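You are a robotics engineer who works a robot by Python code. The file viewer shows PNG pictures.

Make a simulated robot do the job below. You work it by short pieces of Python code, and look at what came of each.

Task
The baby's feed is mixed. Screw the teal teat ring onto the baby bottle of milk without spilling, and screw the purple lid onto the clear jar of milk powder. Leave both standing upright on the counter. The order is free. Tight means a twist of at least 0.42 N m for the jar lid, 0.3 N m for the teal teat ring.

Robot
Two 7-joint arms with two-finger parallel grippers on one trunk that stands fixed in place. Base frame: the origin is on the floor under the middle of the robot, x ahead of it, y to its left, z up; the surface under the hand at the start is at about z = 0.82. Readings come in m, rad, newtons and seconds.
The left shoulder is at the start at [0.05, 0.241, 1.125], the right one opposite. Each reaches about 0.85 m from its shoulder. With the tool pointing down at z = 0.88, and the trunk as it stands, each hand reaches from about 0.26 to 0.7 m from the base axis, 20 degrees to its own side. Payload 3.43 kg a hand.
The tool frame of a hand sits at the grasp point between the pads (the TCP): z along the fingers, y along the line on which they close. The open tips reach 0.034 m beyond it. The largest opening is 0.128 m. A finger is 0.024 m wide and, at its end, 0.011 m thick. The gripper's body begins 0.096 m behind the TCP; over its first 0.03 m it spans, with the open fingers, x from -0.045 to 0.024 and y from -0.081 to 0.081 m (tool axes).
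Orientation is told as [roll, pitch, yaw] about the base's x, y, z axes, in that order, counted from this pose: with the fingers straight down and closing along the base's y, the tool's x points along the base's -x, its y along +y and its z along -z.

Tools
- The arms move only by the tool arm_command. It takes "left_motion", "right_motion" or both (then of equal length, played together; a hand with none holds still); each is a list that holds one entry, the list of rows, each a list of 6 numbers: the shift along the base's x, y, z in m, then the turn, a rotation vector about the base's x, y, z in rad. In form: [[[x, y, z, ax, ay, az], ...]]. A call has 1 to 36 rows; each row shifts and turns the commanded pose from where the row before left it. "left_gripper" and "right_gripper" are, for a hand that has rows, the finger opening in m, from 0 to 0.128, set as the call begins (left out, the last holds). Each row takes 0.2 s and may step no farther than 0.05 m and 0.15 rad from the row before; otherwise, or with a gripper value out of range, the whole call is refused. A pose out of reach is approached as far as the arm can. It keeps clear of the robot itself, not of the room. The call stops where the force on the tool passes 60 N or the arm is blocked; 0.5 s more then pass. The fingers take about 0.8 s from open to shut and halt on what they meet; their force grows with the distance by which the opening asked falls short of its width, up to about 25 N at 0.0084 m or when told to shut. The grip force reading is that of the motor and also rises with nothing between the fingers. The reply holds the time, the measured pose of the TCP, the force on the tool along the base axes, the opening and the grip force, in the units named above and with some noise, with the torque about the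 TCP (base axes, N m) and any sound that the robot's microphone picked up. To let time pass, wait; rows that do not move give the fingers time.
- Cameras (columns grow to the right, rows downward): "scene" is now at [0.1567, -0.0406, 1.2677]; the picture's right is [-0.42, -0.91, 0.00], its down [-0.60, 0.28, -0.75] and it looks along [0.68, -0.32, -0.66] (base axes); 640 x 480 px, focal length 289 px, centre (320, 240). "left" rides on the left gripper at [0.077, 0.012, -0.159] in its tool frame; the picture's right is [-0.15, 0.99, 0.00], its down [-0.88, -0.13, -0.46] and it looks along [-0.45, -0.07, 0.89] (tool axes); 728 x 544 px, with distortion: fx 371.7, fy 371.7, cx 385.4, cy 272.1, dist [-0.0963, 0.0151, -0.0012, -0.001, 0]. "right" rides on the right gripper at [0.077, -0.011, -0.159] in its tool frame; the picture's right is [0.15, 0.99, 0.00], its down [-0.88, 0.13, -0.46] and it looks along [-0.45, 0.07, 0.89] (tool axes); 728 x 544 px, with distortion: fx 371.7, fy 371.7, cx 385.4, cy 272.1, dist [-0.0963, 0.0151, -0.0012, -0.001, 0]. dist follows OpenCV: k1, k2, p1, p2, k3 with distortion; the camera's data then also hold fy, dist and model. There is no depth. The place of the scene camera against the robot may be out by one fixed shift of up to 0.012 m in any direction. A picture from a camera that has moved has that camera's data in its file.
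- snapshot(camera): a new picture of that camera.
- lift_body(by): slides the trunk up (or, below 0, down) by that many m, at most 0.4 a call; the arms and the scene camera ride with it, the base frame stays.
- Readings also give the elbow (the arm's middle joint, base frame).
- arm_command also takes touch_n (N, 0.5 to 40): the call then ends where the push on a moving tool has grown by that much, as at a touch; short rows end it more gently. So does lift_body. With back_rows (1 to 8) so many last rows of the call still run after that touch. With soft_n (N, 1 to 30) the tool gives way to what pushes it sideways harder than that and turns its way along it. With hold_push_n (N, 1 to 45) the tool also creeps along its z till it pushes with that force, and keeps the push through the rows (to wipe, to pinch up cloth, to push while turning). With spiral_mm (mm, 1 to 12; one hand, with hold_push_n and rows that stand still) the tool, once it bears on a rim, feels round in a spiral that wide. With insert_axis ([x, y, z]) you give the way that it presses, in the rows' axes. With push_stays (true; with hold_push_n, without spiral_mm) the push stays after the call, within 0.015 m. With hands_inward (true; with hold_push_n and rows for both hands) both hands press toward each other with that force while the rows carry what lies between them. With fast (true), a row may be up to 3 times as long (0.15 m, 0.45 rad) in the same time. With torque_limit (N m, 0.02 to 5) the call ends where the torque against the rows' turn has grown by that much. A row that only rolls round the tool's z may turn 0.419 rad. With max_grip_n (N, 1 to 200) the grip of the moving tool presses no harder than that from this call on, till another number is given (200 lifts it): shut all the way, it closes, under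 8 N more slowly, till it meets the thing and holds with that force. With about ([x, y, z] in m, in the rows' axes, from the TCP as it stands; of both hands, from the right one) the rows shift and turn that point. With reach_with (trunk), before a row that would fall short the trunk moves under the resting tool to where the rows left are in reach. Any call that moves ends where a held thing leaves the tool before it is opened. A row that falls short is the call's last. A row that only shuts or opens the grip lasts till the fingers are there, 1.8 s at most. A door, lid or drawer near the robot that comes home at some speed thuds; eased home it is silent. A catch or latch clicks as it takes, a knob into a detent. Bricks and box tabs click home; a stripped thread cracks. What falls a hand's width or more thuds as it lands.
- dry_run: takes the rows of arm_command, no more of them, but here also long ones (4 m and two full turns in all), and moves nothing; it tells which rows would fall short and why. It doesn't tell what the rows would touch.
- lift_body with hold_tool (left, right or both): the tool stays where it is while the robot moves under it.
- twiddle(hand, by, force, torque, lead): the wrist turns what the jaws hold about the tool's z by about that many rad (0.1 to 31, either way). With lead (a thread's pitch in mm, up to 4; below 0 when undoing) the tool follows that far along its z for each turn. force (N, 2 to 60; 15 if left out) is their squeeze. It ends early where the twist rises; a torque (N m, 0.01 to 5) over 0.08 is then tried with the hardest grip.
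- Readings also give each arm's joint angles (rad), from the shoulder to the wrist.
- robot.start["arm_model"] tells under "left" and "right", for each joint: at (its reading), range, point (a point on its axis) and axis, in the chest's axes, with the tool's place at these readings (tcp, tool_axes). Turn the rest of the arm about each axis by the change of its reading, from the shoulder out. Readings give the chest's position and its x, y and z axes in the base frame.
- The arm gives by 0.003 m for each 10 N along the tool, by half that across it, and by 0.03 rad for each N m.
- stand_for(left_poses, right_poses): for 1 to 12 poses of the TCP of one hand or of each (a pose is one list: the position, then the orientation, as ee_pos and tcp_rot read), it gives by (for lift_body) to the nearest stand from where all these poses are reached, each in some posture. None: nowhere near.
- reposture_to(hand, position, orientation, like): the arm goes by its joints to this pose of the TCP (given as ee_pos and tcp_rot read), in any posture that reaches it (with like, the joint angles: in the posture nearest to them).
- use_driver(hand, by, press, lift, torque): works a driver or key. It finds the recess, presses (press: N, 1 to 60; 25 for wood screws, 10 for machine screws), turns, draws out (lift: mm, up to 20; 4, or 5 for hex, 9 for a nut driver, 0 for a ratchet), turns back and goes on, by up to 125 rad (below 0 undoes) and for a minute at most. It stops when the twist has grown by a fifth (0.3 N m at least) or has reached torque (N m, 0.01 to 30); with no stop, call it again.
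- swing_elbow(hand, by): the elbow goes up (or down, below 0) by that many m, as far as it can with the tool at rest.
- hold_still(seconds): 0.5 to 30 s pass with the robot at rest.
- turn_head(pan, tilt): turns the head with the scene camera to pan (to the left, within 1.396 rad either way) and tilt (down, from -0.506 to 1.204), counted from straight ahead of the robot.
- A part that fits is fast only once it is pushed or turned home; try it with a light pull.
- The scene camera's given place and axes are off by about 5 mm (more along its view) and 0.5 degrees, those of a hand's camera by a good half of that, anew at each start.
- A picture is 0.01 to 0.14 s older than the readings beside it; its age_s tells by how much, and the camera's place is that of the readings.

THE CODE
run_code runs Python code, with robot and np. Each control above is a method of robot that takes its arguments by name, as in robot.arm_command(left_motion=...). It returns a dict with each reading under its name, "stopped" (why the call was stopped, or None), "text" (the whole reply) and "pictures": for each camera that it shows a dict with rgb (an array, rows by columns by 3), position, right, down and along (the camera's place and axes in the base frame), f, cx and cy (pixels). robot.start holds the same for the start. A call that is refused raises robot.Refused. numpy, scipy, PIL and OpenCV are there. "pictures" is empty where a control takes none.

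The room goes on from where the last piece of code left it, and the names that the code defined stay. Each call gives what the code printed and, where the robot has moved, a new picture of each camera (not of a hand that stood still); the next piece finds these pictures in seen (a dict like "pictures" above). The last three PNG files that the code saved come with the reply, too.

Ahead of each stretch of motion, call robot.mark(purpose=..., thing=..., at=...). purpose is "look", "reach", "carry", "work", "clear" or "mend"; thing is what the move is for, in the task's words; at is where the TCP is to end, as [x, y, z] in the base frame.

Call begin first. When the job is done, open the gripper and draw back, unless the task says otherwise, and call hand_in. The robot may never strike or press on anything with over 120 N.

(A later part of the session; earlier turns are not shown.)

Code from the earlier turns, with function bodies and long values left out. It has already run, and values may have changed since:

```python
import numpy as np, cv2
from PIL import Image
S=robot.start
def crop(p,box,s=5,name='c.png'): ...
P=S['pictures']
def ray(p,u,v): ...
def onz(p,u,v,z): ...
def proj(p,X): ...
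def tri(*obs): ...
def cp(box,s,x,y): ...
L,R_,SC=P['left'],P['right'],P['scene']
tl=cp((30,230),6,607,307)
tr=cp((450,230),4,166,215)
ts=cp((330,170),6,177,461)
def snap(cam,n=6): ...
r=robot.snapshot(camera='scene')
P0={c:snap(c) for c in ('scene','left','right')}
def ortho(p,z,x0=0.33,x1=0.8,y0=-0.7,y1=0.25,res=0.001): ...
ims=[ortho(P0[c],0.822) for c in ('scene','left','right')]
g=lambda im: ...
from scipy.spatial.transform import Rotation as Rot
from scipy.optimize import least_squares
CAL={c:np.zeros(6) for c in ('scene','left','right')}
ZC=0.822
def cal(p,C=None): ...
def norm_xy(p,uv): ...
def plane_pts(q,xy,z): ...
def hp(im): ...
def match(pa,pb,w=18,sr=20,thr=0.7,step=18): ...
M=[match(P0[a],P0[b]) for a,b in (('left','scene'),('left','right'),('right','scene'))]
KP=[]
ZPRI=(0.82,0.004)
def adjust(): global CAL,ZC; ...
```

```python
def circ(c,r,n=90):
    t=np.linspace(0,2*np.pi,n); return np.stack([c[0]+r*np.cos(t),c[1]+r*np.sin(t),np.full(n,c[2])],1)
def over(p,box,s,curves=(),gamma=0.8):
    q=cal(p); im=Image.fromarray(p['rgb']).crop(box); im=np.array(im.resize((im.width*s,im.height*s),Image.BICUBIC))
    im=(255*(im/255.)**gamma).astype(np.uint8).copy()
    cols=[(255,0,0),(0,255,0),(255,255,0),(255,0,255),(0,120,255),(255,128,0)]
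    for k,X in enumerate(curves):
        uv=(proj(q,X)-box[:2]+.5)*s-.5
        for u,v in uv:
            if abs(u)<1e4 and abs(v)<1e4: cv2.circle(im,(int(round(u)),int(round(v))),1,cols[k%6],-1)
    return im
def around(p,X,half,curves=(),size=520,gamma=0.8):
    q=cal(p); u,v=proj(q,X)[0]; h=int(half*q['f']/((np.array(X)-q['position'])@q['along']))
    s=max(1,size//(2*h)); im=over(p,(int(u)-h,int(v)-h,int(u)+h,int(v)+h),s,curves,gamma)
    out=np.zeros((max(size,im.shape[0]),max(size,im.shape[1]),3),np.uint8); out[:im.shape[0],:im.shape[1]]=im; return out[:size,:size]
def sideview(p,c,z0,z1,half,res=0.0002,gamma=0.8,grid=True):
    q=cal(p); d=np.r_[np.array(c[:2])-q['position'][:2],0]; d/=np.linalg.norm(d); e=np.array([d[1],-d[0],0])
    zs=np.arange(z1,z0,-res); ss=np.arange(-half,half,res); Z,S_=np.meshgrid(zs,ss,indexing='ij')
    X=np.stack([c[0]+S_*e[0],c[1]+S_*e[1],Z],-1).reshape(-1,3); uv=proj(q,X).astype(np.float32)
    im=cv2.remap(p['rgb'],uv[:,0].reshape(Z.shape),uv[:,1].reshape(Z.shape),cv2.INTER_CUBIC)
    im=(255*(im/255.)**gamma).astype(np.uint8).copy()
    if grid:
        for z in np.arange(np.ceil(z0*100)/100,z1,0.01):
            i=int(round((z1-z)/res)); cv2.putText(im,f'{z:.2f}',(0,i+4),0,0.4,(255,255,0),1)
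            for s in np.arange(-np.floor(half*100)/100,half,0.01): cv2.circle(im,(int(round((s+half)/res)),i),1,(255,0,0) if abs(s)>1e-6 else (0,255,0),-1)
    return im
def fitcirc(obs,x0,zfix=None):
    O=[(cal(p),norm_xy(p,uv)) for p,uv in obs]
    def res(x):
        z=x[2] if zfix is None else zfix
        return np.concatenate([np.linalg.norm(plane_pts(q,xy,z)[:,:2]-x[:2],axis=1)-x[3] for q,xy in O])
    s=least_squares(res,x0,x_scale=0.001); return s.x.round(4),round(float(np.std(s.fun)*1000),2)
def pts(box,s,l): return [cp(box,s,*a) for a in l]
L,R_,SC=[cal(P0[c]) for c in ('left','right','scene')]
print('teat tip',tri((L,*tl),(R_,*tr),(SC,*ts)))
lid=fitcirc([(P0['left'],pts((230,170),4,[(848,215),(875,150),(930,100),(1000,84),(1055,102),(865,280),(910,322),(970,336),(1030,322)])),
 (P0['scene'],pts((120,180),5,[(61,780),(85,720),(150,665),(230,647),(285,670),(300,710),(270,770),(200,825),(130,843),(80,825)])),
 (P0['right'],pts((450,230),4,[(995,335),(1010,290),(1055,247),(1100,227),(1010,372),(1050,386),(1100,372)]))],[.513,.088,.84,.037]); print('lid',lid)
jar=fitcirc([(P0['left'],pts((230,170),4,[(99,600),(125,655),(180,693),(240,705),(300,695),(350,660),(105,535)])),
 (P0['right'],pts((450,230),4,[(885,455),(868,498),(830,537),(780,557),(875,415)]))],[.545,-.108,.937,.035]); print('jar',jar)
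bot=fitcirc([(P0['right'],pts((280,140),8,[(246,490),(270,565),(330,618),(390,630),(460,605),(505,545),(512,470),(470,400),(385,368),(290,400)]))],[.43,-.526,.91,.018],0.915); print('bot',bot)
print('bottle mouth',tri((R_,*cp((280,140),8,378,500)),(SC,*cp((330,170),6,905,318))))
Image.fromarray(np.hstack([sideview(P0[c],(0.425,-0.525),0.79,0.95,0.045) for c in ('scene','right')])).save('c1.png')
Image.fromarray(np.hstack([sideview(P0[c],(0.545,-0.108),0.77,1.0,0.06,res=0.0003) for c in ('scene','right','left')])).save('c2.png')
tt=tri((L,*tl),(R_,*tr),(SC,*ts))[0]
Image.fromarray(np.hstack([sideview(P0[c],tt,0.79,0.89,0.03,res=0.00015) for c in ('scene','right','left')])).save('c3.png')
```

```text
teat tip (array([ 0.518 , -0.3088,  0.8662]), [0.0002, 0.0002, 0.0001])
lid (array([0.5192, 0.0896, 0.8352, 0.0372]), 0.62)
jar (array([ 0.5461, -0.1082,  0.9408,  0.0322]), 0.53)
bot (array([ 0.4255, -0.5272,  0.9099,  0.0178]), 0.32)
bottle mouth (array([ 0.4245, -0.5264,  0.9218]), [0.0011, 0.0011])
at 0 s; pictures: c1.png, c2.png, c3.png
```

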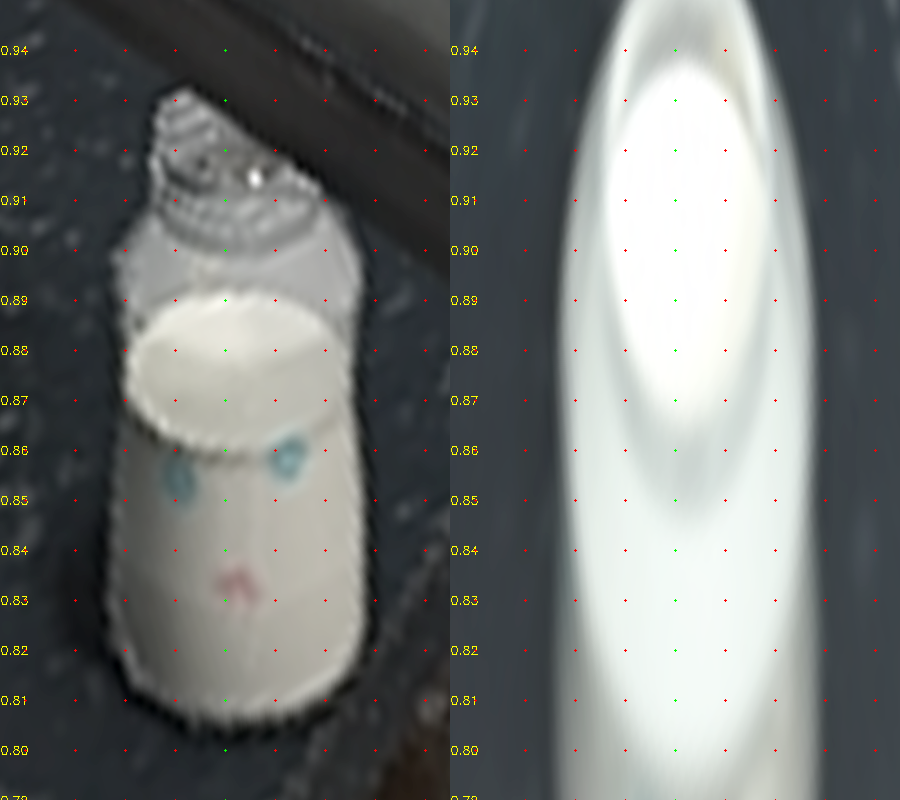

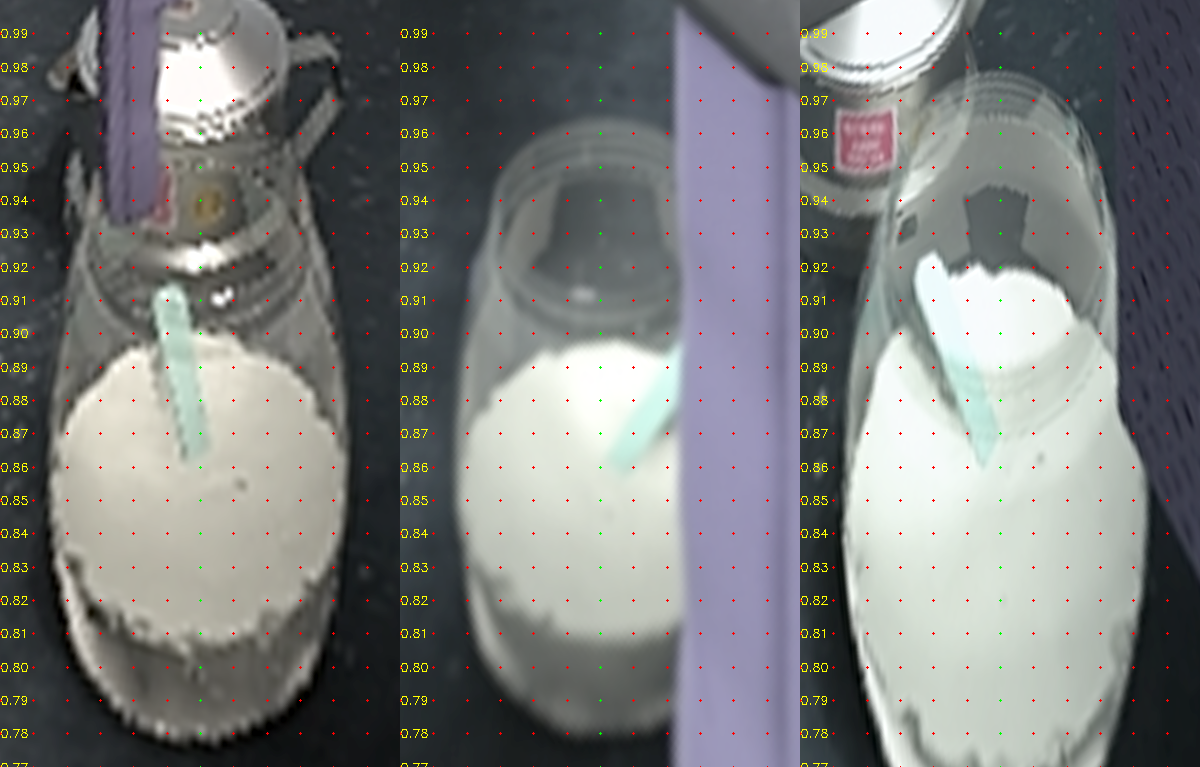

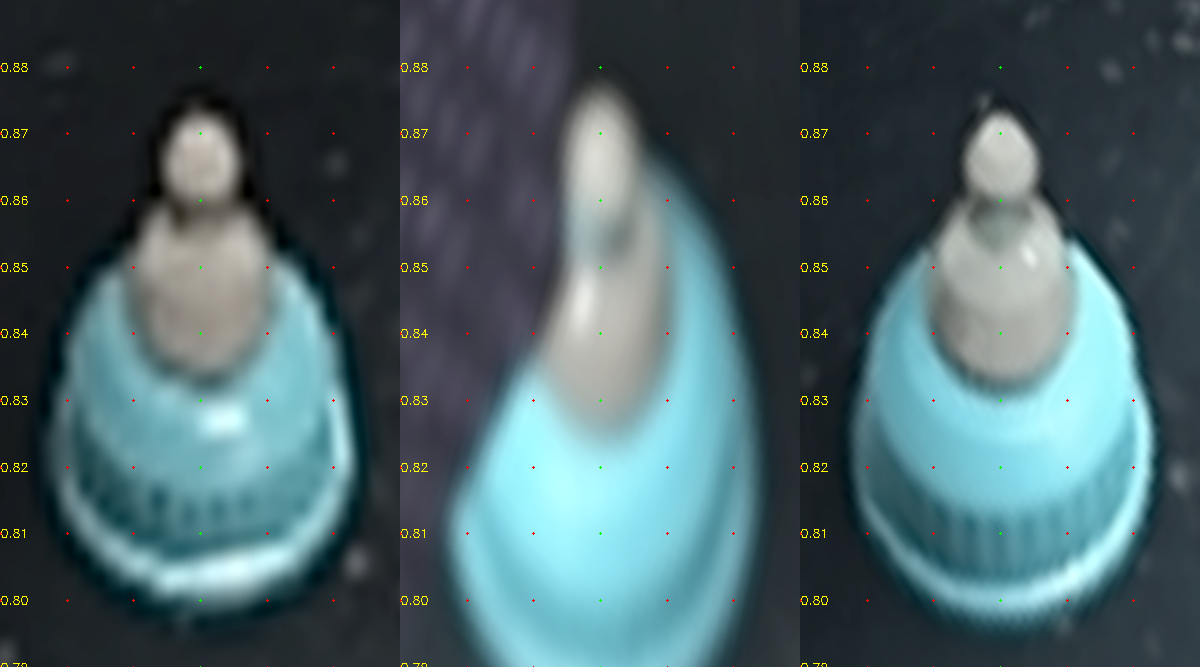

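```python
R0=np.diag([-1.,1,-1])
def Rm(rpy): return Rot.from_euler('xyz',rpy).as_matrix()@R0
def rpy(Rt): return Rot.from_matrix(Rt@R0.T).as_euler('xyz')
def down(yaw): return Rm([0,0,yaw])
def side(az,tilt):
    z=np.array([np.cos(az)*np.cos(tilt),np.sin(az)*np.cos(tilt),-np.sin(tilt)])
    x=np.array([np.cos(az)*np.sin(tilt),np.sin(az)*np.sin(tilt),np.cos(tilt)])
    return np.stack([x,np.cross(z,x),z],1)
AM=S['arm_model']
def fk(h,q,chest=None,allp=False):
    m=AM[h]; Rr=np.eye(3); t=np.zeros(3); Ps=[]
    for i in range(7):
        p=np.array(m['point'][i]); a=np.array(m['axis'][i]); Ps.append(Rr@p+t)
        Ri=Rot.from_rotvec(a/np.linalg.norm(a)*(q[i]-m['at'][i])).as_matrix()
        t=Rr@(p-Ri@p)+t; Rr=Rr@Ri
    ch=np.array(ST['chest position'] if chest is None else chest)
    X=Rr@np.array(m['tcp'])+t+ch; T=Rr@np.array(m['tool_axes']).T
    return (X,T,np.array(Ps)+ch) if allp else (X,T)
def ik(h,X,T,q0,w=0.003,chest=None):
    rg=np.array(AM[h]['range']); q0=np.clip(q0,rg[:,0]+1e-3,rg[:,1]-1e-3)
    def res(q):
        x,t=fk(h,q,chest); return np.r_[x-X,0.3*Rot.from_matrix(t@T.T).as_rotvec(),w*(q-q0)]
    s=least_squares(res,q0,bounds=(rg[:,0],rg[:,1])); return s.x,np.linalg.norm(s.fun[:6])
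ST=dict(S)
def pose(h): return np.array(ST[h+'_ee_pos']),Rm(ST[h+'_tcp_rot'])
def rows_from(poses):
    return [np.r_[b[0]-a[0],Rot.from_matrix(b[1]@a[1].T).as_rotvec()].tolist() for a,b in zip(poses[:-1],poses[1:])]
A=np.array
q=A(ST['right_joint angles'])
for n,X in (('bottle',[.424,-.527,.915]),('place',[.45,-.235,.915]),('ring',[.518,-.309,.86]),('over',[.45,-.235,.98]),('lid',[.519,.09,.858]),('lidup',[.519,.09,1.0]),('jar',[.546,-.108,.97])):
    q,e=ik('right',A(X),down(0),q); print(n,q.round(2),round(e,4),fk('right',q,allp=True)[2][3].round(3))
q=A(ST['left_joint angles'])
for n,X,az in (('bottle',[.45,-.235,.86],-45),('bottle',[.45,-.235,.86],-60),('jar',[.546,-.108,.86],-45),('jar',[.546,-.108,.86],-70)):
    q,e=ik('left',A(X),side(np.radians(az),np.radians(15)),q); print(n,q.round(2),round(e,4),fk('left',q,allp=True)[2][3].round(3))
ps=[pose('right')]+[(A(X),down(y)) for X,y in (([.424,-.527,.98],.3),([.424,-.527,.915],.3),([.45,-.235,.915],.8),([.45,-.235,.99],.8),([.518,-.309,.99],2),([.518,-.309,.86],3),([.518,-.309,.99],3),([.45,-.235,.97],3),([.45,-.235,.97],1),([.45,-.235,.97],-1),([.45,-.235,1.03],-1),([.519,.09,1.0],1),([.519,.09,.858],2),([.519,.09,1.0],2),([.546,-.108,.98],2))]
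print(robot.dry_run(right_motion=[rows_from(ps[:9])])['text'])
print(robot.dry_run(left_motion=[rows_from([pose('left'),(A([.546,-.108,.97]),down(0))])])['text'])
print(robot.dry_run(left_motion=[rows_from([pose('left'),(A([.38,-.165,.9]),side(-.785,.26)),(A([.45,-.235,.86]),side(-.785,.26))])]))
```

```text
bottle [ 1.58 -0.09  1.5   1.51  1.57  1.65  1.72] 0.0 [ 0.361 -0.234  1.128]
place [ 2.32 -0.4   2.57  1.72  0.9   1.07  2.38] 0.0478 [ 0.275 -0.13   1.308]
ring [ 2.09 -0.32  2.52  1.5   0.89  0.96  2.43] 0.0 [ 0.317 -0.156  1.259]
over [ 2.46 -0.4   2.57  1.68  0.78  1.19  2.47] 0.0447 [ 0.247 -0.13   1.338]
lid [ 1.62 -0.4   2.57  0.37  0.93  1.43  3.  ] 0.1705 [ 0.341 -0.13   1.123]
lidup [ 1.93 -0.4   2.57  0.42  0.95  1.67  3.  ] 0.1779 [ 0.328 -0.13   1.21 ]
jar [ 2.06 -0.4   2.57  0.83  0.76  1.51  3.  ] 0.0615 [ 0.313 -0.13   1.247]
bottle [ 0.84  0.02 -1.55  1.65 -0.33 -0.87 -1.88] 0.0002 [0.283 0.227 0.918]
bottle [ 0.99  0.13 -1.62  1.63 -0.18 -0.52 -1.89] 0.0 [0.31  0.26  0.954]
jar [ 0.97  0.38 -1.51  1.69 -0.22 -0.55 -1.83] 0.0 [0.295 0.338 0.959]
jar [ 1.18  0.43 -1.66  1.45 -0.19  0.13 -1.75] 0.0001 [0.318 0.351 1.011]
right hand would fall short: row 3, 4, 5, 6, 7, 8 (row 3: the arm would meet the robot's body; short by 0.107 m and 0.192 rad; another posture of the arm reaches the last pose; with reach_with the robot looks for a place from which the rows are in reach)
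left hand would fall short: row 1 (row 1: the arm would meet the robot's body; short by 0.022 m and 0.0 rad; no clear posture reaches the last pose from here; it does with the tool turned by [0.0, -0.262, 0.0] rad about the base axes; with reach_with the robot looks for a place from which the rows are in reach)
{'stopped': None, 'text': 'every row is in reach', 'every row is in reach': '', 'pictures': {}}
at 0 s; pictures: scene
```

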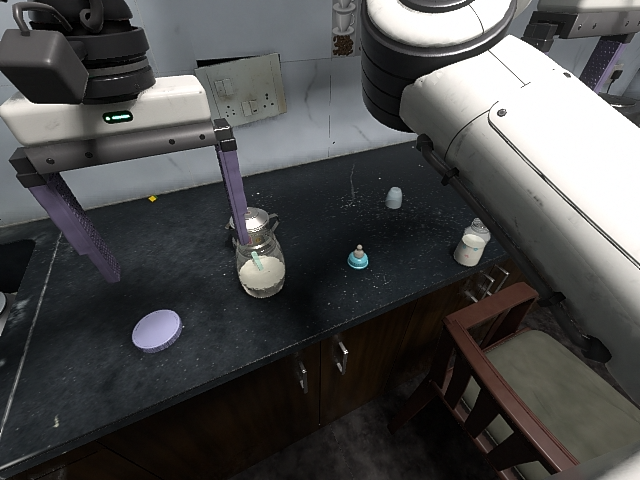

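```python
q=A([1.8,1.2,-1.4,1.5,-1.3,1.8,-1.0])
for n,X in (('above',[.424,-.527,1.04]),('bottle',[.424,-.527,.915]),('place',[.45,-.235,.915]),('ring',[.518,-.309,.86]),('over',[.45,-.235,.98]),('lid',[.519,.09,.858]),('lidup',[.519,.09,1.0]),('jar',[.546,-.108,.97])):
    q,e=ik('right',A(X),down(0),q); print(n,q.round(2),round(e,4),fk('right',q,allp=True)[2][3].round(3))
    if n=='above': qa=q.copy()
q0=A(ST['right_joint angles'])
for t in np.linspace(0,1,9):
    X,T,Ps=fk('right',q0+(qa-q0)*t,allp=True); print(round(t,2),X.round(3),T[:,2].round(2),Ps[3].round(3))
d=np.radians
for az0,tilt,az1 in ((-20,45,20),(0,45,45),(0,30,60),(-30,40,0),(0,55,45)):
    T0=side(d(az0),d(tilt));T1=side(d(az1),d(tilt))
    ps=[pose('right'),(A([.424,-.527,.885])-0.08*T0[:,2],T0),(A([.424,-.527,.885]),T0),(A([.45,-.235,.885]),T1),(A([.45,-.235,.885])-0.1*T1[:,2],T1)]
    print(az0,tilt,az1,[round(np.linalg.norm(r[3:]),2) for r in rows_from(ps)],robot.dry_run(right_motion=[rows_from(ps)])['text'])
for pitch,yaw in ((-.5,0),(-.5,.6),(-.8,.6),(-.8,0)):
    T0=Rm([0,pitch,0]);T1=Rm([0,pitch,yaw])
    ps=[pose('right'),(A([.424,-.527,.9])-0.08*T0[:,2],T0),(A([.424,-.527,.9]),T0),(A([.45,-.235,.9]),T1),(A([.45,-.235,.9])-0.08*T1[:,2],T1),(A([.518,-.309,.97]),down(1)),(A([.45,-.235,.97]),down(1))]
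    print(pitch,yaw,robot.dry_run(right_motion=[rows_from(ps)])['text'])
```

```text
above [ 1.83  1.3  -1.41  1.42 -1.57  1.99 -3.  ] 0.0074 [ 0.147 -0.535  1.153]
bottle [ 1.62  1.4  -1.54  1.53 -1.57  1.65 -3.  ] 0.0035 [ 0.124 -0.543  1.128]
place [ 1.62  0.89 -1.54  1.85 -1.53  1.62 -2.18] 0.0001 [ 0.262 -0.469  1.134]
ring [ 1.52  0.88 -1.59  1.5  -1.6   1.51 -2.52] 0.0 [ 0.263 -0.468  1.114]
over [ 1.74  0.87 -1.5   1.8  -1.41  1.74 -2.19] 0.0 [ 0.263 -0.465  1.162]
lid [ 1.53 -0.21 -1.63  0.83 -1.57  1.51 -2.1 ] 0.0002 [ 0.35  -0.158  1.112]
lidup [ 1.77 -0.25 -1.5   0.73 -1.46  1.73 -2.15] 0.0 [ 0.34  -0.146  1.185]
jar [ 1.7   0.35 -1.52  1.24 -1.48  1.7  -2.24] 0.0001 [ 0.346 -0.329  1.165]
0.0 [ 0.385 -0.47   1.137] [-0.  0. -1.] [ 0.337 -0.205  1.239]
0.12 [ 0.239 -0.524  1.216] [-0.32 -0.16 -0.93] [ 0.338 -0.259  1.241]
0.25 [ 0.117 -0.482  1.302] [-0.63 -0.05 -0.78] [ 0.331 -0.311  1.239]
0.38 [ 0.072 -0.375  1.37 ] [-0.74  0.27 -0.61] [ 0.316 -0.36   1.233]
0.5 [ 0.126 -0.264  1.397] [-0.59  0.61 -0.53] [ 0.295 -0.405  1.223]
0.62 [ 0.248 -0.211  1.367] [-0.26  0.77 -0.58] [ 0.268 -0.446  1.21 ]
0.75 [ 0.377 -0.249  1.281] [ 0.06  0.68 -0.73] [ 0.234 -0.482  1.193]
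0.88 [ 0.448 -0.368  1.161] [ 0.17  0.37 -0.92] [ 0.194 -0.513  1.174]
1.0 [ 0.422 -0.522  1.04 ] [ 0.   -0.01 -1.  ] [ 0.147 -0.535  1.153]
-20 45 20 [np.float64(2.82), np.float64(0.0), np.float64(0.7), np.float64(0.0)] right hand would fall short: row 3, 4 (row 3: the arm would meet the robot's body; short by 0.077 m and 0.192 rad; the last pose is in reach with the trunk moved by -0.15 m; with reach_with the robot looks for a place from which the rows are in reach)
0 45 45 [np.float64(3.14), np.float64(0.0), np.float64(0.79), np.float64(0.0)] right hand would fall short: row 1, 2, 3, 4 (row 1: joint 6, 7 at its end (1 is at the shoulder); short by 0.095 m and 1.449 rad; another posture of the arm reaches the last pose; with reach_with the robot looks for a place from which the rows are in reach)
0 30 60 [np.float64(3.14), np.float64(0.0), np.float64(1.05), np.float64(0.0)] right hand would fall short: row 1, 2, 3, 4 (row 1: joint 7 at its end (1 is at the shoulder); short by 0.085 m and 1.204 rad; another posture of the arm reaches the last pose; with reach_with the robot looks for a place from which the rows are in reach)
-30 40 0 [np.float64(2.67), np.float64(0.0), np.float64(0.52), np.float64(0.0)] right hand would fall short: row 3, 4 (row 3: the arm would meet the robot's body; short by 0.149 m and 0.262 rad; the last pose is in reach with the trunk moved by -0.2 m; with reach_with the robot looks for a place from which the rows are in reach)
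0 55 45 [np.float64(3.14), np.float64(0.0), np.float64(0.79), np.float64(0.0)] right hand would fall short: row 1, 2, 3, 4 (row 1: joint 6, 7 at its end (1 is at the shoulder); short by 0.096 m and 1.553 rad; another posture of the arm reaches the last pose; with reach_with the robot looks for a place from which the rows are in reach)
-0.5 0 right hand would fall short: row 3, 4, 5, 6 (row 3: the arm would meet the robot's body; short by 0.11 m and 0.0 rad; another posture of the arm reaches the last pose; with reach_with the robot looks for a place from which the rows are in reach)
-0.5 0.6 right hand would fall short: row 3, 4, 5, 6 (row 3: the arm would meet the robot's body; short by 0.061 m and 0.122 rad; another posture of the arm reaches the last pose; with reach_with the robot looks for a place from which the rows are in reach)
-0.8 0.6 right hand would fall short: row 3, 5, 6 (row 3: the arm would meet the robot's body; short by 0.018 m and 0.035 rad; another posture of the arm reaches the last pose; with reach_with the robot looks for a place from which the rows are in reach)
-0.8 0 right hand would fall short: row 3, 4, 5, 6 (row 3: the arm would meet the robot's body; short by 0.105 m and 0.0 rad; another posture of the arm reaches the last pose; with reach_with the robot looks for a place from which the rows are in reach)
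at 0 s; pictures: scene
```

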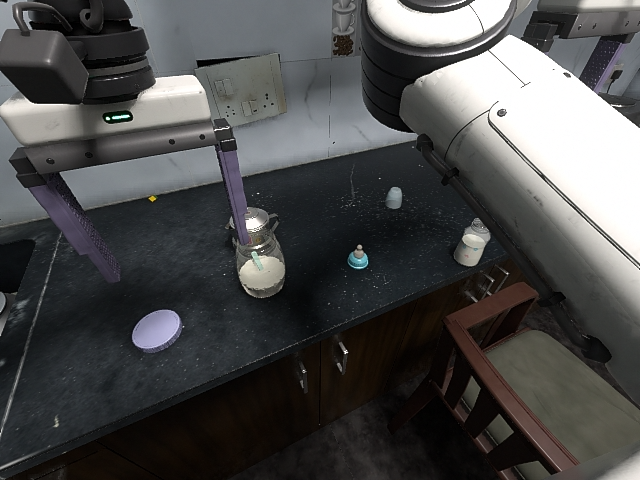

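```python
def dr(h,ps): return robot.dry_run(**{h+'_motion':[rows_from(ps)]})['text']
for pitch in (-0.9,-1.1,-1.25):
  for y0,y1 in ((0,0.6),(0.3,1.0),(0.5,1.4),(0,0),(-.4,0)):
    T0=Rm([0,pitch,y0]);T1=Rm([0,pitch,y1])
    ps=[pose('right'),(A([.424,-.527,.88])-0.08*T0[:,2],T0),(A([.424,-.527,.88]),T0),(A([.44,-.235,.89]),T1),(A([.44,-.235,.89])-0.08*T1[:,2],T1),(A([.518,-.309,.97]),down(y1)),(A([.45,-.235,.97]),down(y1+.4)),(A([.546,-.14,.97]),down(y1+.4))]
    print(pitch,y0,y1,dr('right',ps)[:170])
```

```text
-0.9 0 0.6 right hand would fall short: row 5, 6, 7 (row 5: the arm would meet the robot's body; short by 0.129 m and 0.838 rad; another posture of the arm reaches the last pose; wi
-0.9 0.3 1.0 right hand would fall short: row 5, 6, 7 (row 5: the arm would meet the robot's body; short by 0.071 m and 0.541 rad; another posture of the arm reaches the last pose; wi
-0.9 0.5 1.4 right hand would fall short: row 5, 6, 7 (row 5: the arm would meet the robot's body; short by 0.036 m and 0.349 rad; another posture of the arm reaches the last pose; wi
-0.9 0 0 right hand would fall short: row 3, 4, 5, 6, 7 (row 3: the arm would meet the robot's body; short by 0.12 m and 0.0 rad; another posture of the arm reaches the last pose;
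-0.9 -0.4 0 right hand would fall short: row 3, 4, 5, 6, 7 (row 3: the arm would meet the robot's body; short by 0.133 m and 0.192 rad; another posture of the arm reaches the last po
-1.1 0 0.6 right hand would fall short: row 5, 6, 7 (row 5: the arm would meet the robot's body; short by 0.114 m and 0.838 rad; another posture of the arm reaches the last pose; wi
-1.1 0.3 1.0 right hand would fall short: row 5, 6, 7 (row 5: the arm would meet the robot's body; short by 0.068 m and 0.611 rad; another posture of the arm reaches the last pose; wi
-1.1 0.5 1.4 right hand would fall short: row 5, 6, 7 (row 5: the arm would meet the robot's body; short by 0.035 m and 0.384 rad; another posture of the arm reaches the last pose; wi
-1.1 0 0 right hand would fall short: row 3, 4, 5, 6, 7 (row 3: joint 3, 4, 5 at its end (1 is at the shoulder); short by 0.098 m and 0.0 rad; another posture of the arm reaches t
-1.1 -0.4 0 right hand would fall short: row 3, 4, 5, 6, 7 (row 3: joint 3, 5 at its end (1 is at the shoulder); short by 0.198 m and 0.244 rad; another posture of the arm reaches th
-1.25 0 0.6 right hand would fall short: row 5, 6, 7 (row 5: the arm would meet the robot's body; short by 0.099 m and 0.803 rad; another posture of the arm reaches the last pose; wi
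-1.25 0.3 1.0 right hand would fall short: row 5, 6, 7 (row 5: the arm would meet the robot's body; short by 0.063 m and 0.593 rad; another posture of the arm reaches the last pose; wi
-1.25 0.5 1.4 right hand would fall short: row 5, 6, 7 (row 5: the arm would meet the robot's body; short by 0.033 m and 0.384 rad; another posture of the arm reaches the last pose; wi
-1.25 0 0 right hand would fall short: row 3, 4, 5, 6, 7 (row 3: joint 1, 3 at its end (1 is at the shoulder); short by 0.082 m and 0.0 rad; another posture of the arm reaches the 
-1.25 -0.4 0 right hand would fall short: row 1, 3, 4, 5, 6, 7 (row 1: joint 4 at its end (1 is at the shoulder); short by 0.052 m and 0.279 rad; another posture of the arm reaches th
at 0 s; pictures: scene
```

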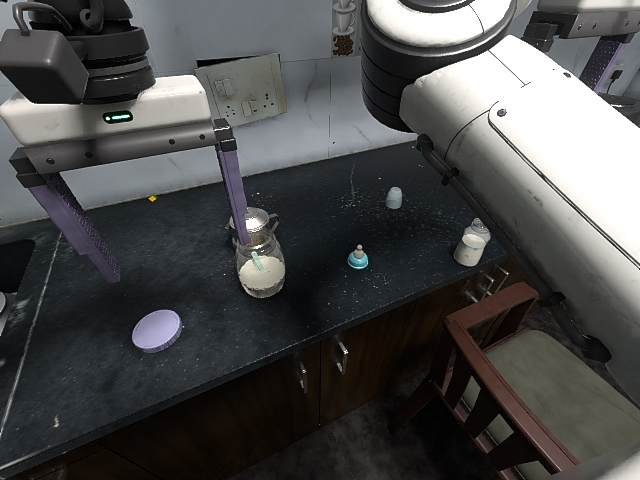

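```python
def dev(h,q0,q1):
    Xs=A([fk(h,q0+(q1-q0)*t)[0] for t in np.linspace(0,1,21)]); a,b=Xs[0],Xs[-1]; u=(b-a)/np.linalg.norm(b-a)
    s=np.clip((Xs-a)@u,0,np.linalg.norm(b-a)); D=np.linalg.norm(Xs-a-s[:,None]*u,axis=1); return D.max().round(3),Xs[D.argmax()].round(2),Xs[:,2].min().round(3)
for z in (1.02,0.98):
  for pitch in (0,-.3):
    for yaw in (0.6,1.2,1.57,2.4,3.14):
        T=Rot.from_rotvec([0,0,-.65]).as_matrix()@Rot.from_rotvec([0,pitch,0]).as_matrix()@down(yaw+.65)
        q,e=ik('right',A([.424,-.527,z]),T,A([1.6,1.2,-1.2,1.5,-1.2,1.9,3.2-yaw]))
        print(z,pitch,yaw,q.round(2),round(e,4),dev('right',q0,q))
for pitch,yaw in ((-1.0,0),(-1.0,.5),(-.7,0),(-.7,.5)):
    T=Rm([0,pitch,yaw]); X=A([.424,-.527,.88])-0.09*T[:,2]
    for g0 in ([1.,1.,-.8,1.9,-1.2,1.,2.],[0.8,.8,-.2,1.9,-1.2,1.,2.]):
        q,e=ik('right',X,T,A(g0)); print(pitch,yaw,q.round(2),round(e,4),dev('right',q0,q),fk('right',q,allp=True)[2][[3,5]].round(2).tolist())
```

```text
1.02 0 0.6 [ 1.66  1.31 -1.26  1.42 -1.61  1.97  2.65] 0.0 (np.float64(0.405), array([ 0.11, -0.32,  1.39]), np.float64(1.02))
1.02 0 1.2 [ 1.66  1.31 -1.26  1.42 -1.61  1.97  2.05] 0.0 (np.float64(0.405), array([ 0.11, -0.32,  1.39]), np.float64(1.02))
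1.02 0 1.57 [ 1.66  1.31 -1.26  1.42 -1.61  1.97  1.68] 0.0 (np.float64(0.405), array([ 0.11, -0.32,  1.39]), np.float64(1.02))
1.02 0 2.4 [ 1.66  1.31 -1.26  1.42 -1.61  1.97  0.85] 0.0 (np.float64(0.405), array([ 0.11, -0.32,  1.39]), np.float64(1.02))
1.02 0 3.14 [ 1.66  1.31 -1.26  1.42 -1.61  1.97  0.11] 0.0 (np.float64(0.405), array([ 0.11, -0.32,  1.39]), np.float64(1.02))
1.02 -0.3 0.6 [ 1.6   1.48 -1.21  1.77 -1.74  1.77  2.77] 0.0 (np.float64(0.421), array([ 0.08, -0.3 ,  1.37]), np.float64(1.02))
1.02 -0.3 1.2 [ 1.6   1.48 -1.21  1.77 -1.74  1.77  2.17] 0.0 (np.float64(0.421), array([ 0.08, -0.3 ,  1.37]), np.float64(1.02))
1.02 -0.3 1.57 [ 1.6   1.48 -1.21  1.77 -1.74  1.77  1.8 ] 0.0 (np.float64(0.421), array([ 0.08, -0.3 ,  1.37]), np.float64(1.02))
1.02 -0.3 2.4 [ 1.6   1.48 -1.21  1.77 -1.74  1.77  0.97] 0.0 (np.float64(0.421), array([ 0.08, -0.3 ,  1.37]), np.float64(1.02))
1.02 -0.3 3.14 [ 1.6   1.48 -1.21  1.77 -1.74  1.77  0.23] 0.0 (np.float64(0.421), array([ 0.08, -0.3 ,  1.37]), np.float64(1.02))
0.98 0 0.6 [ 1.58  1.35 -1.28  1.47 -1.6   1.86  2.66] 0.0 (np.float64(0.408), array([ 0.11, -0.31,  1.39]), np.float64(0.98))
0.98 0 1.2 [ 1.58  1.35 -1.28  1.47 -1.6   1.86  2.06] 0.0 (np.float64(0.408), array([ 0.11, -0.31,  1.39]), np.float64(0.98))
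0.98 0 1.57 [ 1.58  1.35 -1.28  1.47 -1.6   1.86  1.69] 0.0 (np.float64(0.408), array([ 0.11, -0.31,  1.39]), np.float64(0.98))
0.98 0 2.4 [ 1.58  1.35 -1.28  1.47 -1.6   1.86  0.86] 0.0 (np.float64(0.407), array([ 0.11, -0.31,  1.39]), np.float64(0.98))
0.98 0 3.14 [ 1.58  1.35 -1.28  1.47 -1.6   1.86  0.12] 0.0 (np.float64(0.407), array([ 0.11, -0.31,  1.39]), np.float64(0.98))
0.98 -0.3 0.6 [ 1.53  1.52 -1.27  1.81 -1.75  1.64  2.8 ] 0.0 (np.float64(0.427), array([ 0.08, -0.29,  1.38]), np.float64(0.98))
0.98 -0.3 1.2 [ 1.53  1.52 -1.27  1.81 -1.75  1.64  2.2 ] 0.0 (np.float64(0.427), array([ 0.08, -0.29,  1.38]), np.float64(0.98))
0.98 -0.3 1.57 [ 1.53  1.52 -1.27  1.81 -1.75  1.64  1.83] 0.0 (np.float64(0.427), array([ 0.08, -0.29,  1.38]), np.float64(0.98))
0.98 -0.3 2.4 [ 1.53  1.52 -1.27  1.81 -1.75  1.64  1.  ] 0.0 (np.float64(0.427), array([ 0.08, -0.29,  1.38]), np.float64(0.98))
0.98 -0.3 3.14 [ 1.53  1.52 -1.27  1.81 -1.75  1.64  0.26] 0.0 (np.float64(0.427), array([ 0.08, -0.29,  1.38]), np.float64(0.98))
-1.0 0 [ 1.08  2.25 -1.62  2.21 -0.84  0.06  2.37] 0.0001 (np.float64(0.52), array([ 0.  , -0.36,  1.47]), np.float64(0.929)) [[-0.11, -0.5, 1.21], [0.15, -0.53, 1.06]]
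-1.0 0 [-0.22  0.38  1.15  2.21 -2.    1.54  2.66] 0.0001 (np.float64(0.253), array([ 0.14, -0.43,  1.19]), np.float64(0.929)) [[-0.0, -0.37, 0.85], [0.15, -0.53, 1.06]]
-1.0 0.5 [ 1.38  2.04 -1.7   1.65 -0.43  0.85  1.65] 0.0001 (np.float64(0.488), array([ 0.04, -0.38,  1.48]), np.float64(0.929)) [[-0.07, -0.53, 1.15], [0.18, -0.66, 1.06]]
-1.0 0.5 [-0.23  0.73  1.1   1.65 -1.56  1.67  2.18] 0.0001 (np.float64(0.244), array([ 0.14, -0.5 ,  1.16]), np.float64(0.929)) [[0.01, -0.46, 0.91], [0.18, -0.66, 1.06]]
-0.7 0 [ 0.62  2.25 -1.07  2.14 -1.14  0.34  3.  ] 0.0002 (np.float64(0.473), array([ 0.03, -0.39,  1.43]), np.float64(0.949)) [[-0.05, -0.49, 1.28], [0.21, -0.53, 1.13]]
-0.7 0 [-0.05  0.67  0.96  2.14 -2.12  1.86  2.92] 0.0001 (np.float64(0.257), array([ 0.13, -0.43,  1.18]), np.float64(0.949)) [[0.05, -0.45, 0.89], [0.21, -0.53, 1.13]]
-0.7 0.5 [ 1.07  1.99 -1.27  1.71 -0.81  0.93  2.13] 0.0001 (np.float64(0.457), array([ 0.06, -0.38,  1.44]), np.float64(0.949)) [[-0.04, -0.53, 1.18], [0.24, -0.63, 1.13]]
-0.7 0.5 [-0.08  0.89  0.94  1.71 -1.76  1.85  2.4 ] 0.0001 (np.float64(0.249), array([ 0.14, -0.47,  1.19]), np.float64(0.949)) [[0.05, -0.49, 0.94], [0.24, -0.63, 1.13]]
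at 0 s; pictures: none, as the robot has not moved
```

```python
def upd(r,show=True):
    ST.update({k:v for k,v in r.items() if k!='pictures'})
    if show: print(r['text'])
    return r
X=A([.424,-.527,1.01]); qa,e=ik('right',X,down(-.6),A([1.75,1.3,-1.45,1.42,-1.55,1.9,-2.4])); print(qa.round(2),e)
robot.mark(purpose='reach',thing='baby bottle',at=X.tolist())
try: upd(robot.reposture_to(hand='right',position=X.tolist(),orientation=[0,0,-.6],like=qa.tolist()))
except robot.Refused as ex: print('refused',ex)
```

```text
[ 1.78  1.33 -1.43  1.44 -1.57  1.91 -2.43] 1.998019048899073e-06
clock: 6.5
left_ee_pos: [0.441, -0.0014, 1.0717]
left_tcp_rot: [0.0, 0.0, 0.003]
left_ft_force: [0.2, -0.2, -0.1]
left_wrist_torque: [-0.01, -0.02, 0.03]
left_finger_gap: 0.1277
left_grip_force: 0.0
left_joint angles: [1.911, 0.166, -1.44, 1.393, -1.265, 1.806, -1.855]
left_elbow: [0.338, 0.2742, 1.2322]
right_ee_pos: [0.4241, -0.527, 1.0093]
right_tcp_rot: [0.0, 0.001, -0.6]
right_ft_force: [1.1, -0.8, 0.5]
right_wrist_torque: [0.01, 0.03, 0.01]
right_finger_gap: 0.128
right_grip_force: 0.1
right_joint angles: [1.676, 1.326, -1.309, 1.435, -1.595, 1.934, -2.433]
right_elbow: [0.1438, -0.537, 1.1386]
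trunk travel left (down, up): [-0.296, 0.105]
chest position: [0.0006, -0.0002, 1.124]
chest axes: [[1.0, 0.0, 0.0], [0.0, 1.0, 0.0], [0.0, 0.0, 1.0]]
head pan, tilt: [-0.438, 0.723]
at 6 s; pictures: scene, right
```

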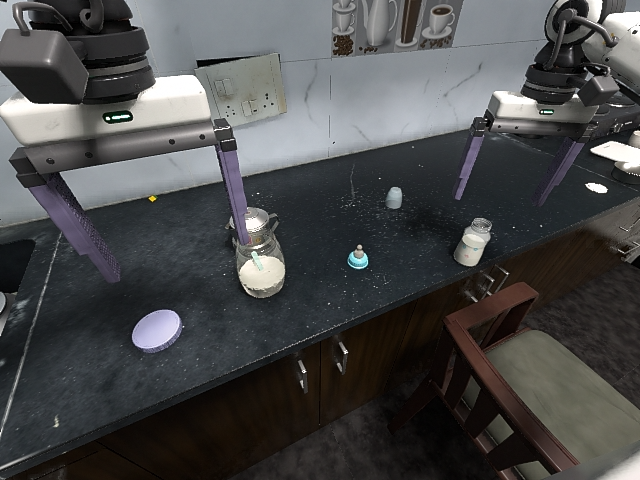

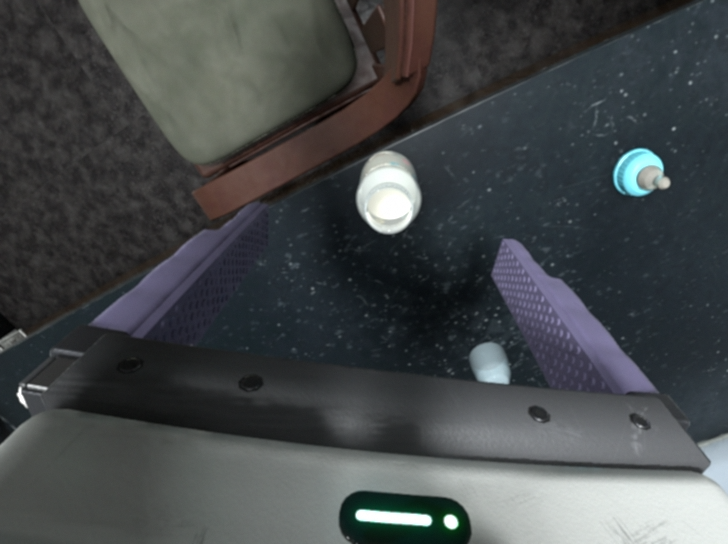

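```python
_snap=snap
def snap(cam,n=6):
    p=_snap(cam,n); p['cam']=cam; return p
P1={c:snap(c) for c in ('scene','right')}
def addm(pa,pb,**k):
    m=match(pa,pb,**k)
    if m is not None and len(m[2])>5: M.append(m); print('matches',len(m[2]))
for c in ('scene','left','right'): addm(P1['right'],P1['scene'] if c=='scene' else P0[c])
adjust()
crop(P1['right'],(335,140,445,245),9,'c1.png')
crop(P1['scene'],(440,205,505,275),14,'c2.png')
Image.fromarray(np.hstack([sideview(P1[c],(0.4235,-0.527),0.79,0.97,0.04) for c in ('scene','right')])).save('c3.png')
```

```text
matches 190
matches 106
matches 180
scene [ 1.6 -5.4 -1.5 -1.6  9.5  1.2] sd [1.4 1.7 1.9 1.2 2.3 1.9]
left [ 1.3  0.7  3.4 -3.9  3.1  0.1] sd [1.2 1.6 2.1 1.5 1.6 2.5]
right [ 0.5  1.1  0.1  2.1  0.4 -4.7] sd [0.7 1.1 1.8 1.2 1.7 2.5]
z 0.8219 0.0021 med res mm [np.float64(0.16), np.float64(0.16), np.float64(0.28), np.float64(0.24), np.float64(0.08), np.float64(0.12)]
at 6 s; pictures: c1.png, c2.png, c3.png
```

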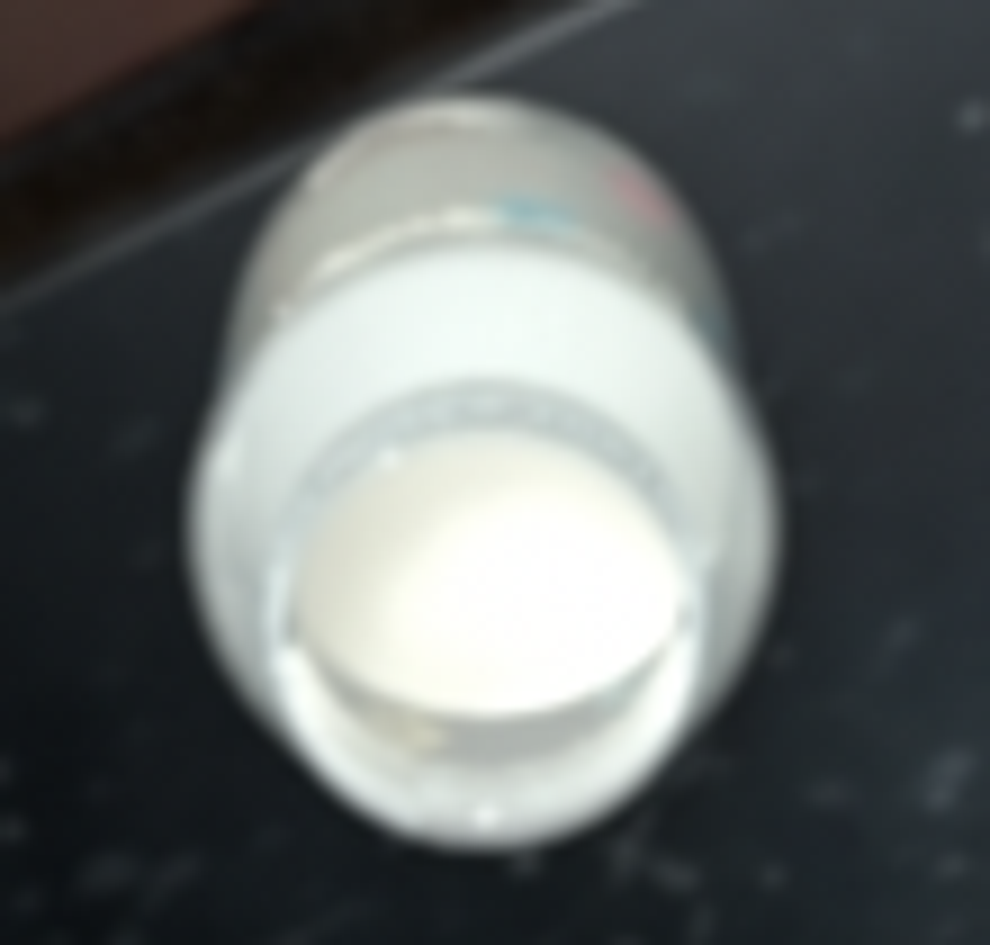

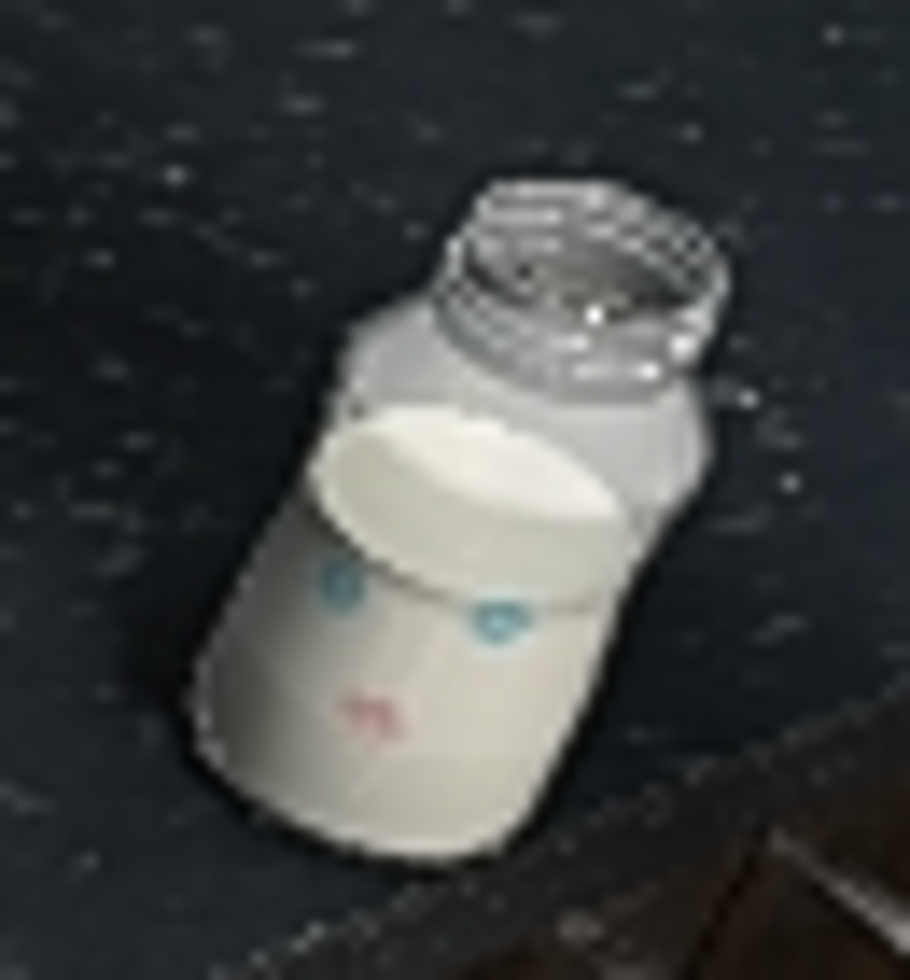

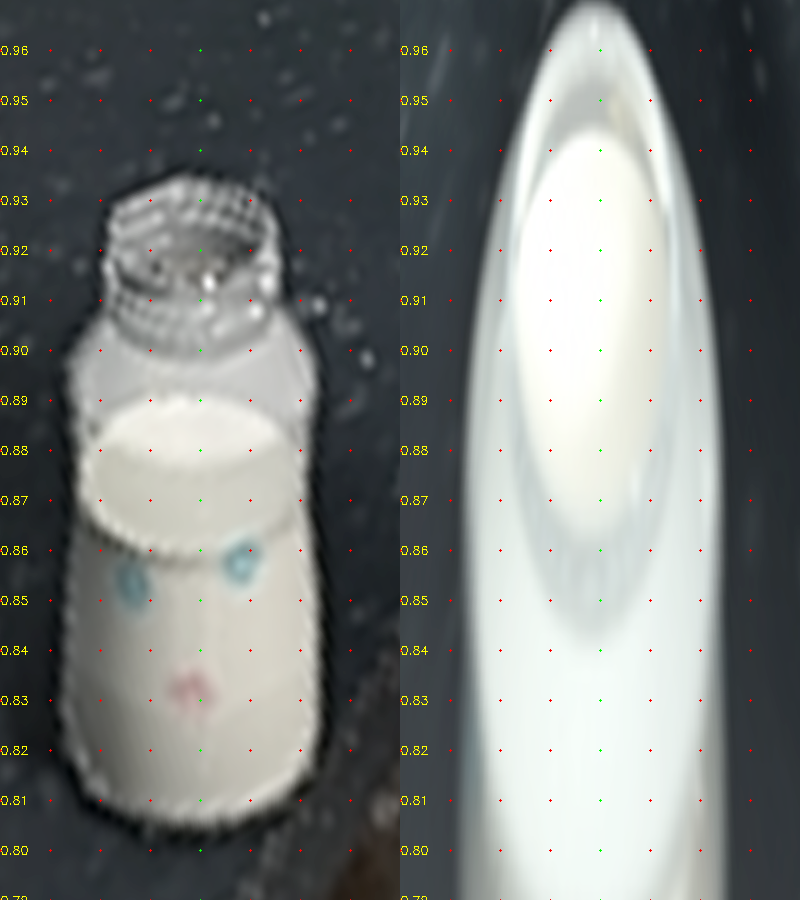

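```python
from scipy.spatial.transform import Slerp
from scipy.ndimage import gaussian_filter1d
def path(h,way,v=0.03,w=0.12,n=None,blend=0.04,start=None):
    ps=[start or pose(h)]+[(A(X,float),T) for X,T in way]
    seg=[max(np.linalg.norm(r[:3])/v,np.linalg.norm(r[3:])/w,1e-3) for r in A(rows_from(ps))]
    s=np.r_[0,np.cumsum(seg)]; tot=s[-1]; s/=tot
    u=np.linspace(0,1,401); Xs=np.stack([np.interp(u,s,[p[0][k] for p in ps]) for k in range(3)],1)
    if blend:
        ext=np.vstack([2*Xs[0]-Xs[:0:-1],Xs,2*Xs[-1]-Xs[-2::-1]]); Xs=gaussian_filter1d(ext,blend*400,axis=0)[400:801]
    n=n or int(np.ceil(tot))+2
    sp=np.minimum(1,np.minimum(np.arange(1,n+1),np.arange(n,0,-1))/3.); t=np.clip(np.r_[0,np.cumsum(sp)/sp.sum()],0,1)
    sl=Slerp(s,Rot.from_matrix([p[1] for p in ps]))
    return [(A([np.interp(k,u,Xs[:,j]) for j in range(3)]),sl(k).as_matrix()) for k in t]
def cmd(show=True,**k):
    for h in ('left','right'):
        if h in k: k[h+'_motion']=[k.pop(h)]
    r=upd(robot.arm_command(**k),False)
    if show: rep(r)
    return r
SKIP=('trunk travel','chest','head pan','left_elbow','right_elbow')
def rep(r): print('\n'.join(l for l in r['text'].split('\n') if not l.startswith(SKIP)),'\n--')
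Z6=[0.]*6
bot=fitcirc([(P1['right'],pts((335,140),9,[(268,640),(300,755),(380,830),(480,853),(590,825),(665,755),(703,640)]))],[.43,-.526,.91,.018],0.923); print(bot)
G=A([.425,-.5263,.905])
robot.mark(purpose='reach',thing='baby bottle',at=G.tolist())
cmd(right=rows_from(path('right',[(G,down(-.5))],v=.025)),right_gripper=0.07,show=False)
cmd(right=[Z6],right_gripper=0.0,max_grip_n=14)
```

```text
(array([ 0.4258, -0.5266,  0.9097,  0.0166]), 0.12)
clock: 9.9
left_ee_pos: [0.441, -0.0014, 1.0717]
left_tcp_rot: [0.0, 0.0, 0.003]
left_ft_force: [0.3, -0.3, -0.5]
left_mean force: [0.16, 0.14, 0.06]
left_wrist_torque: [0.01, -0.01, 0.02]
left_finger_gap: 0.1277
left_grip_force: 0.0
left_joint angles: [1.909, 0.166, -1.44, 1.393, -1.265, 1.806, -1.855]
right_ee_pos: [0.4254, -0.5286, 0.9063]
right_tcp_rot: [-0.005, 0.003, -0.495]
right_ft_force: [0.9, 0.2, 0.0]
right_mean force: [0.09, 0.17, 0.02]
right_wrist_torque: [-0.05, 0.03, 0.04]
right_finger_gap: 0.0481
right_grip_force: 12.9
right_joint angles: [1.518, 1.388, -1.457, 1.508, -1.587, 1.637, -2.525]
right joints allow a turn about the tool's z of: [5.411, -0.349] 
--
at 10 s; pictures: scene, right
```

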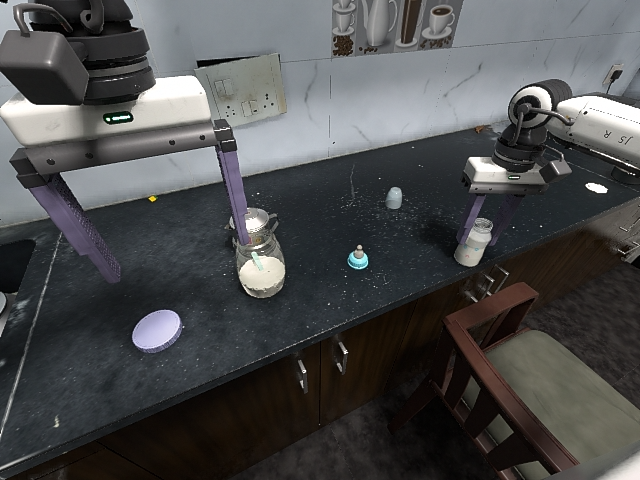

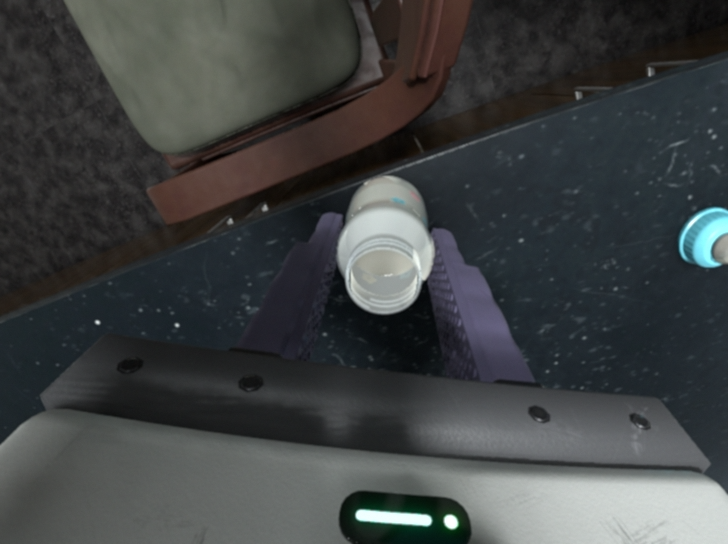

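```python
P2={c:snap(c) for c in ('scene','right')}
addm(P2['right'],P1['right']); addm(P2['right'],P0['left']); adjust()
def boxp(x,y,z,n=5): return A(np.meshgrid(np.linspace(*x,n),np.linspace(*y,n),np.linspace(*z,n))).reshape(3,-1).T
def handpts(h,X,T,gap):
    l=[]
    for s in (1,-1):
        for z in np.linspace(-.096,.034,10):
            th=0.011+(0.034-z)/0.13*0.012
            l.append(boxp((-.012,.012),(s*gap/2,s*(gap/2+th)),(z,z),2))
    l.append(boxp((-.045,.024),(-.083,.083),(-.096,-.14),6))
    cy=.012 if h=='left' else -.011
    l.append(boxp((.055,.11),(cy-.022,cy+.022),(-.148,-.2),4))
    for z in np.linspace(-.14,-.28,6): l.append(circ((0,0,z),.05,12))
    return np.vstack(l)@T.T+X
OBJ={'jar':(.546,-.108,.046,.94),'pot':(.665,-.125,.06,.93),'lid':(.519,.09,.038,.837),'ring':(.518,-.309,.023,.873)}
def clear(h,ps,gap):
    out={}
    Q=np.vstack([handpts(h,X,T,gap) for X,T in ps])
    for k,(x,y,r,z) in OBJ.items():
        out[k]=round(float(np.hypot(np.maximum(np.hypot(Q[:,0]-x,Q[:,1]-y)-r,0),np.maximum(Q[:,2]-z,0)).min()),3)
    out['counter']=round(float(np.hypot(np.maximum(.393-Q[:,0],0),np.maximum(Q[:,2]-.822,0)).min()),3); return out
from scipy.spatial.distance import cdist
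def hh(pl,gl,pr,gr): return round(min(cdist(handpts('left',*a,gl),handpts('right',*b,gr)).min() for a,b in zip(pl,pr)),3)
B=A([.45,-.24]); TL=side(d(-52),d(12)); GL=A([*B,.853])
Xr,Tr=pose('right')
pr=path('right',[(Xr+[0.003,0,.03],Tr),([.44,-.33,.936],down(.2)),([*B,.934],down(.5)),([*B,.912],down(.5))],n=28)
pl=path('left',[([.40,-.08,.97],Slerp([0,1],Rot.from_matrix([pose('left')[1],TL]))(.7).as_matrix()),(GL-0.095*TL[:,2],TL)],n=28)
print(clear('left',pl,.1),clear('right',pr,.048),hh(pl,.085,pr,.048))
print(np.abs(np.linalg.norm(A(rows_from(pl))[:,3:],axis=1)).max(),np.linalg.norm(A(rows_from(pr))[:,:3],axis=1).round(3))
print(robot.dry_run(left_motion=[rows_from(pl)],right_motion=[rows_from(pr)])['text'])
crop(P2['right'],(300,160,480,330),5,'c1.png')
```

```text
matches 91
matches 63
scene [ 1.5 -4.8 -2.4 -0.8  7.8  0.9] sd [1.2 1.6 1.8 1.  2.2 1.9]
left [ 2.   0.2  2.5 -4.8  4.8 -0.7] sd [0.8 1.6 2.  1.2 1.4 2.5]
right [ 2.1 -0.3 -0.4 -1.2 -0.6 -5.4] sd [0.4 0.9 1.7 0.8 1.4 2.5]
z 0.8219 0.0019 med res mm [np.float64(0.18), np.float64(0.27), np.float64(0.35), np.float64(0.32), np.float64(0.19), np.float64(0.24), np.float64(0.37), np.float64(0.19)]
{'jar': 0.032, 'pot': 0.138, 'lid': 0.118, 'ring': 0.135, 'counter': 0.027} {'jar': 0.089, 'pot': 0.16, 'lid': 0.268, 'ring': 0.037, 'counter': 0.05} 0.035
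0.09400336716226673 [0.004 0.008 0.011 0.009 0.012 0.013 0.013 0.013 0.013 0.013 0.013 0.013
 0.013 0.013 0.013 0.013 0.013 0.013 0.013 0.013 0.013 0.013 0.013 0.013
 0.011 0.009 0.007 0.004]
every row is in reach
at 10 s; pictures: scene, c1.png
```

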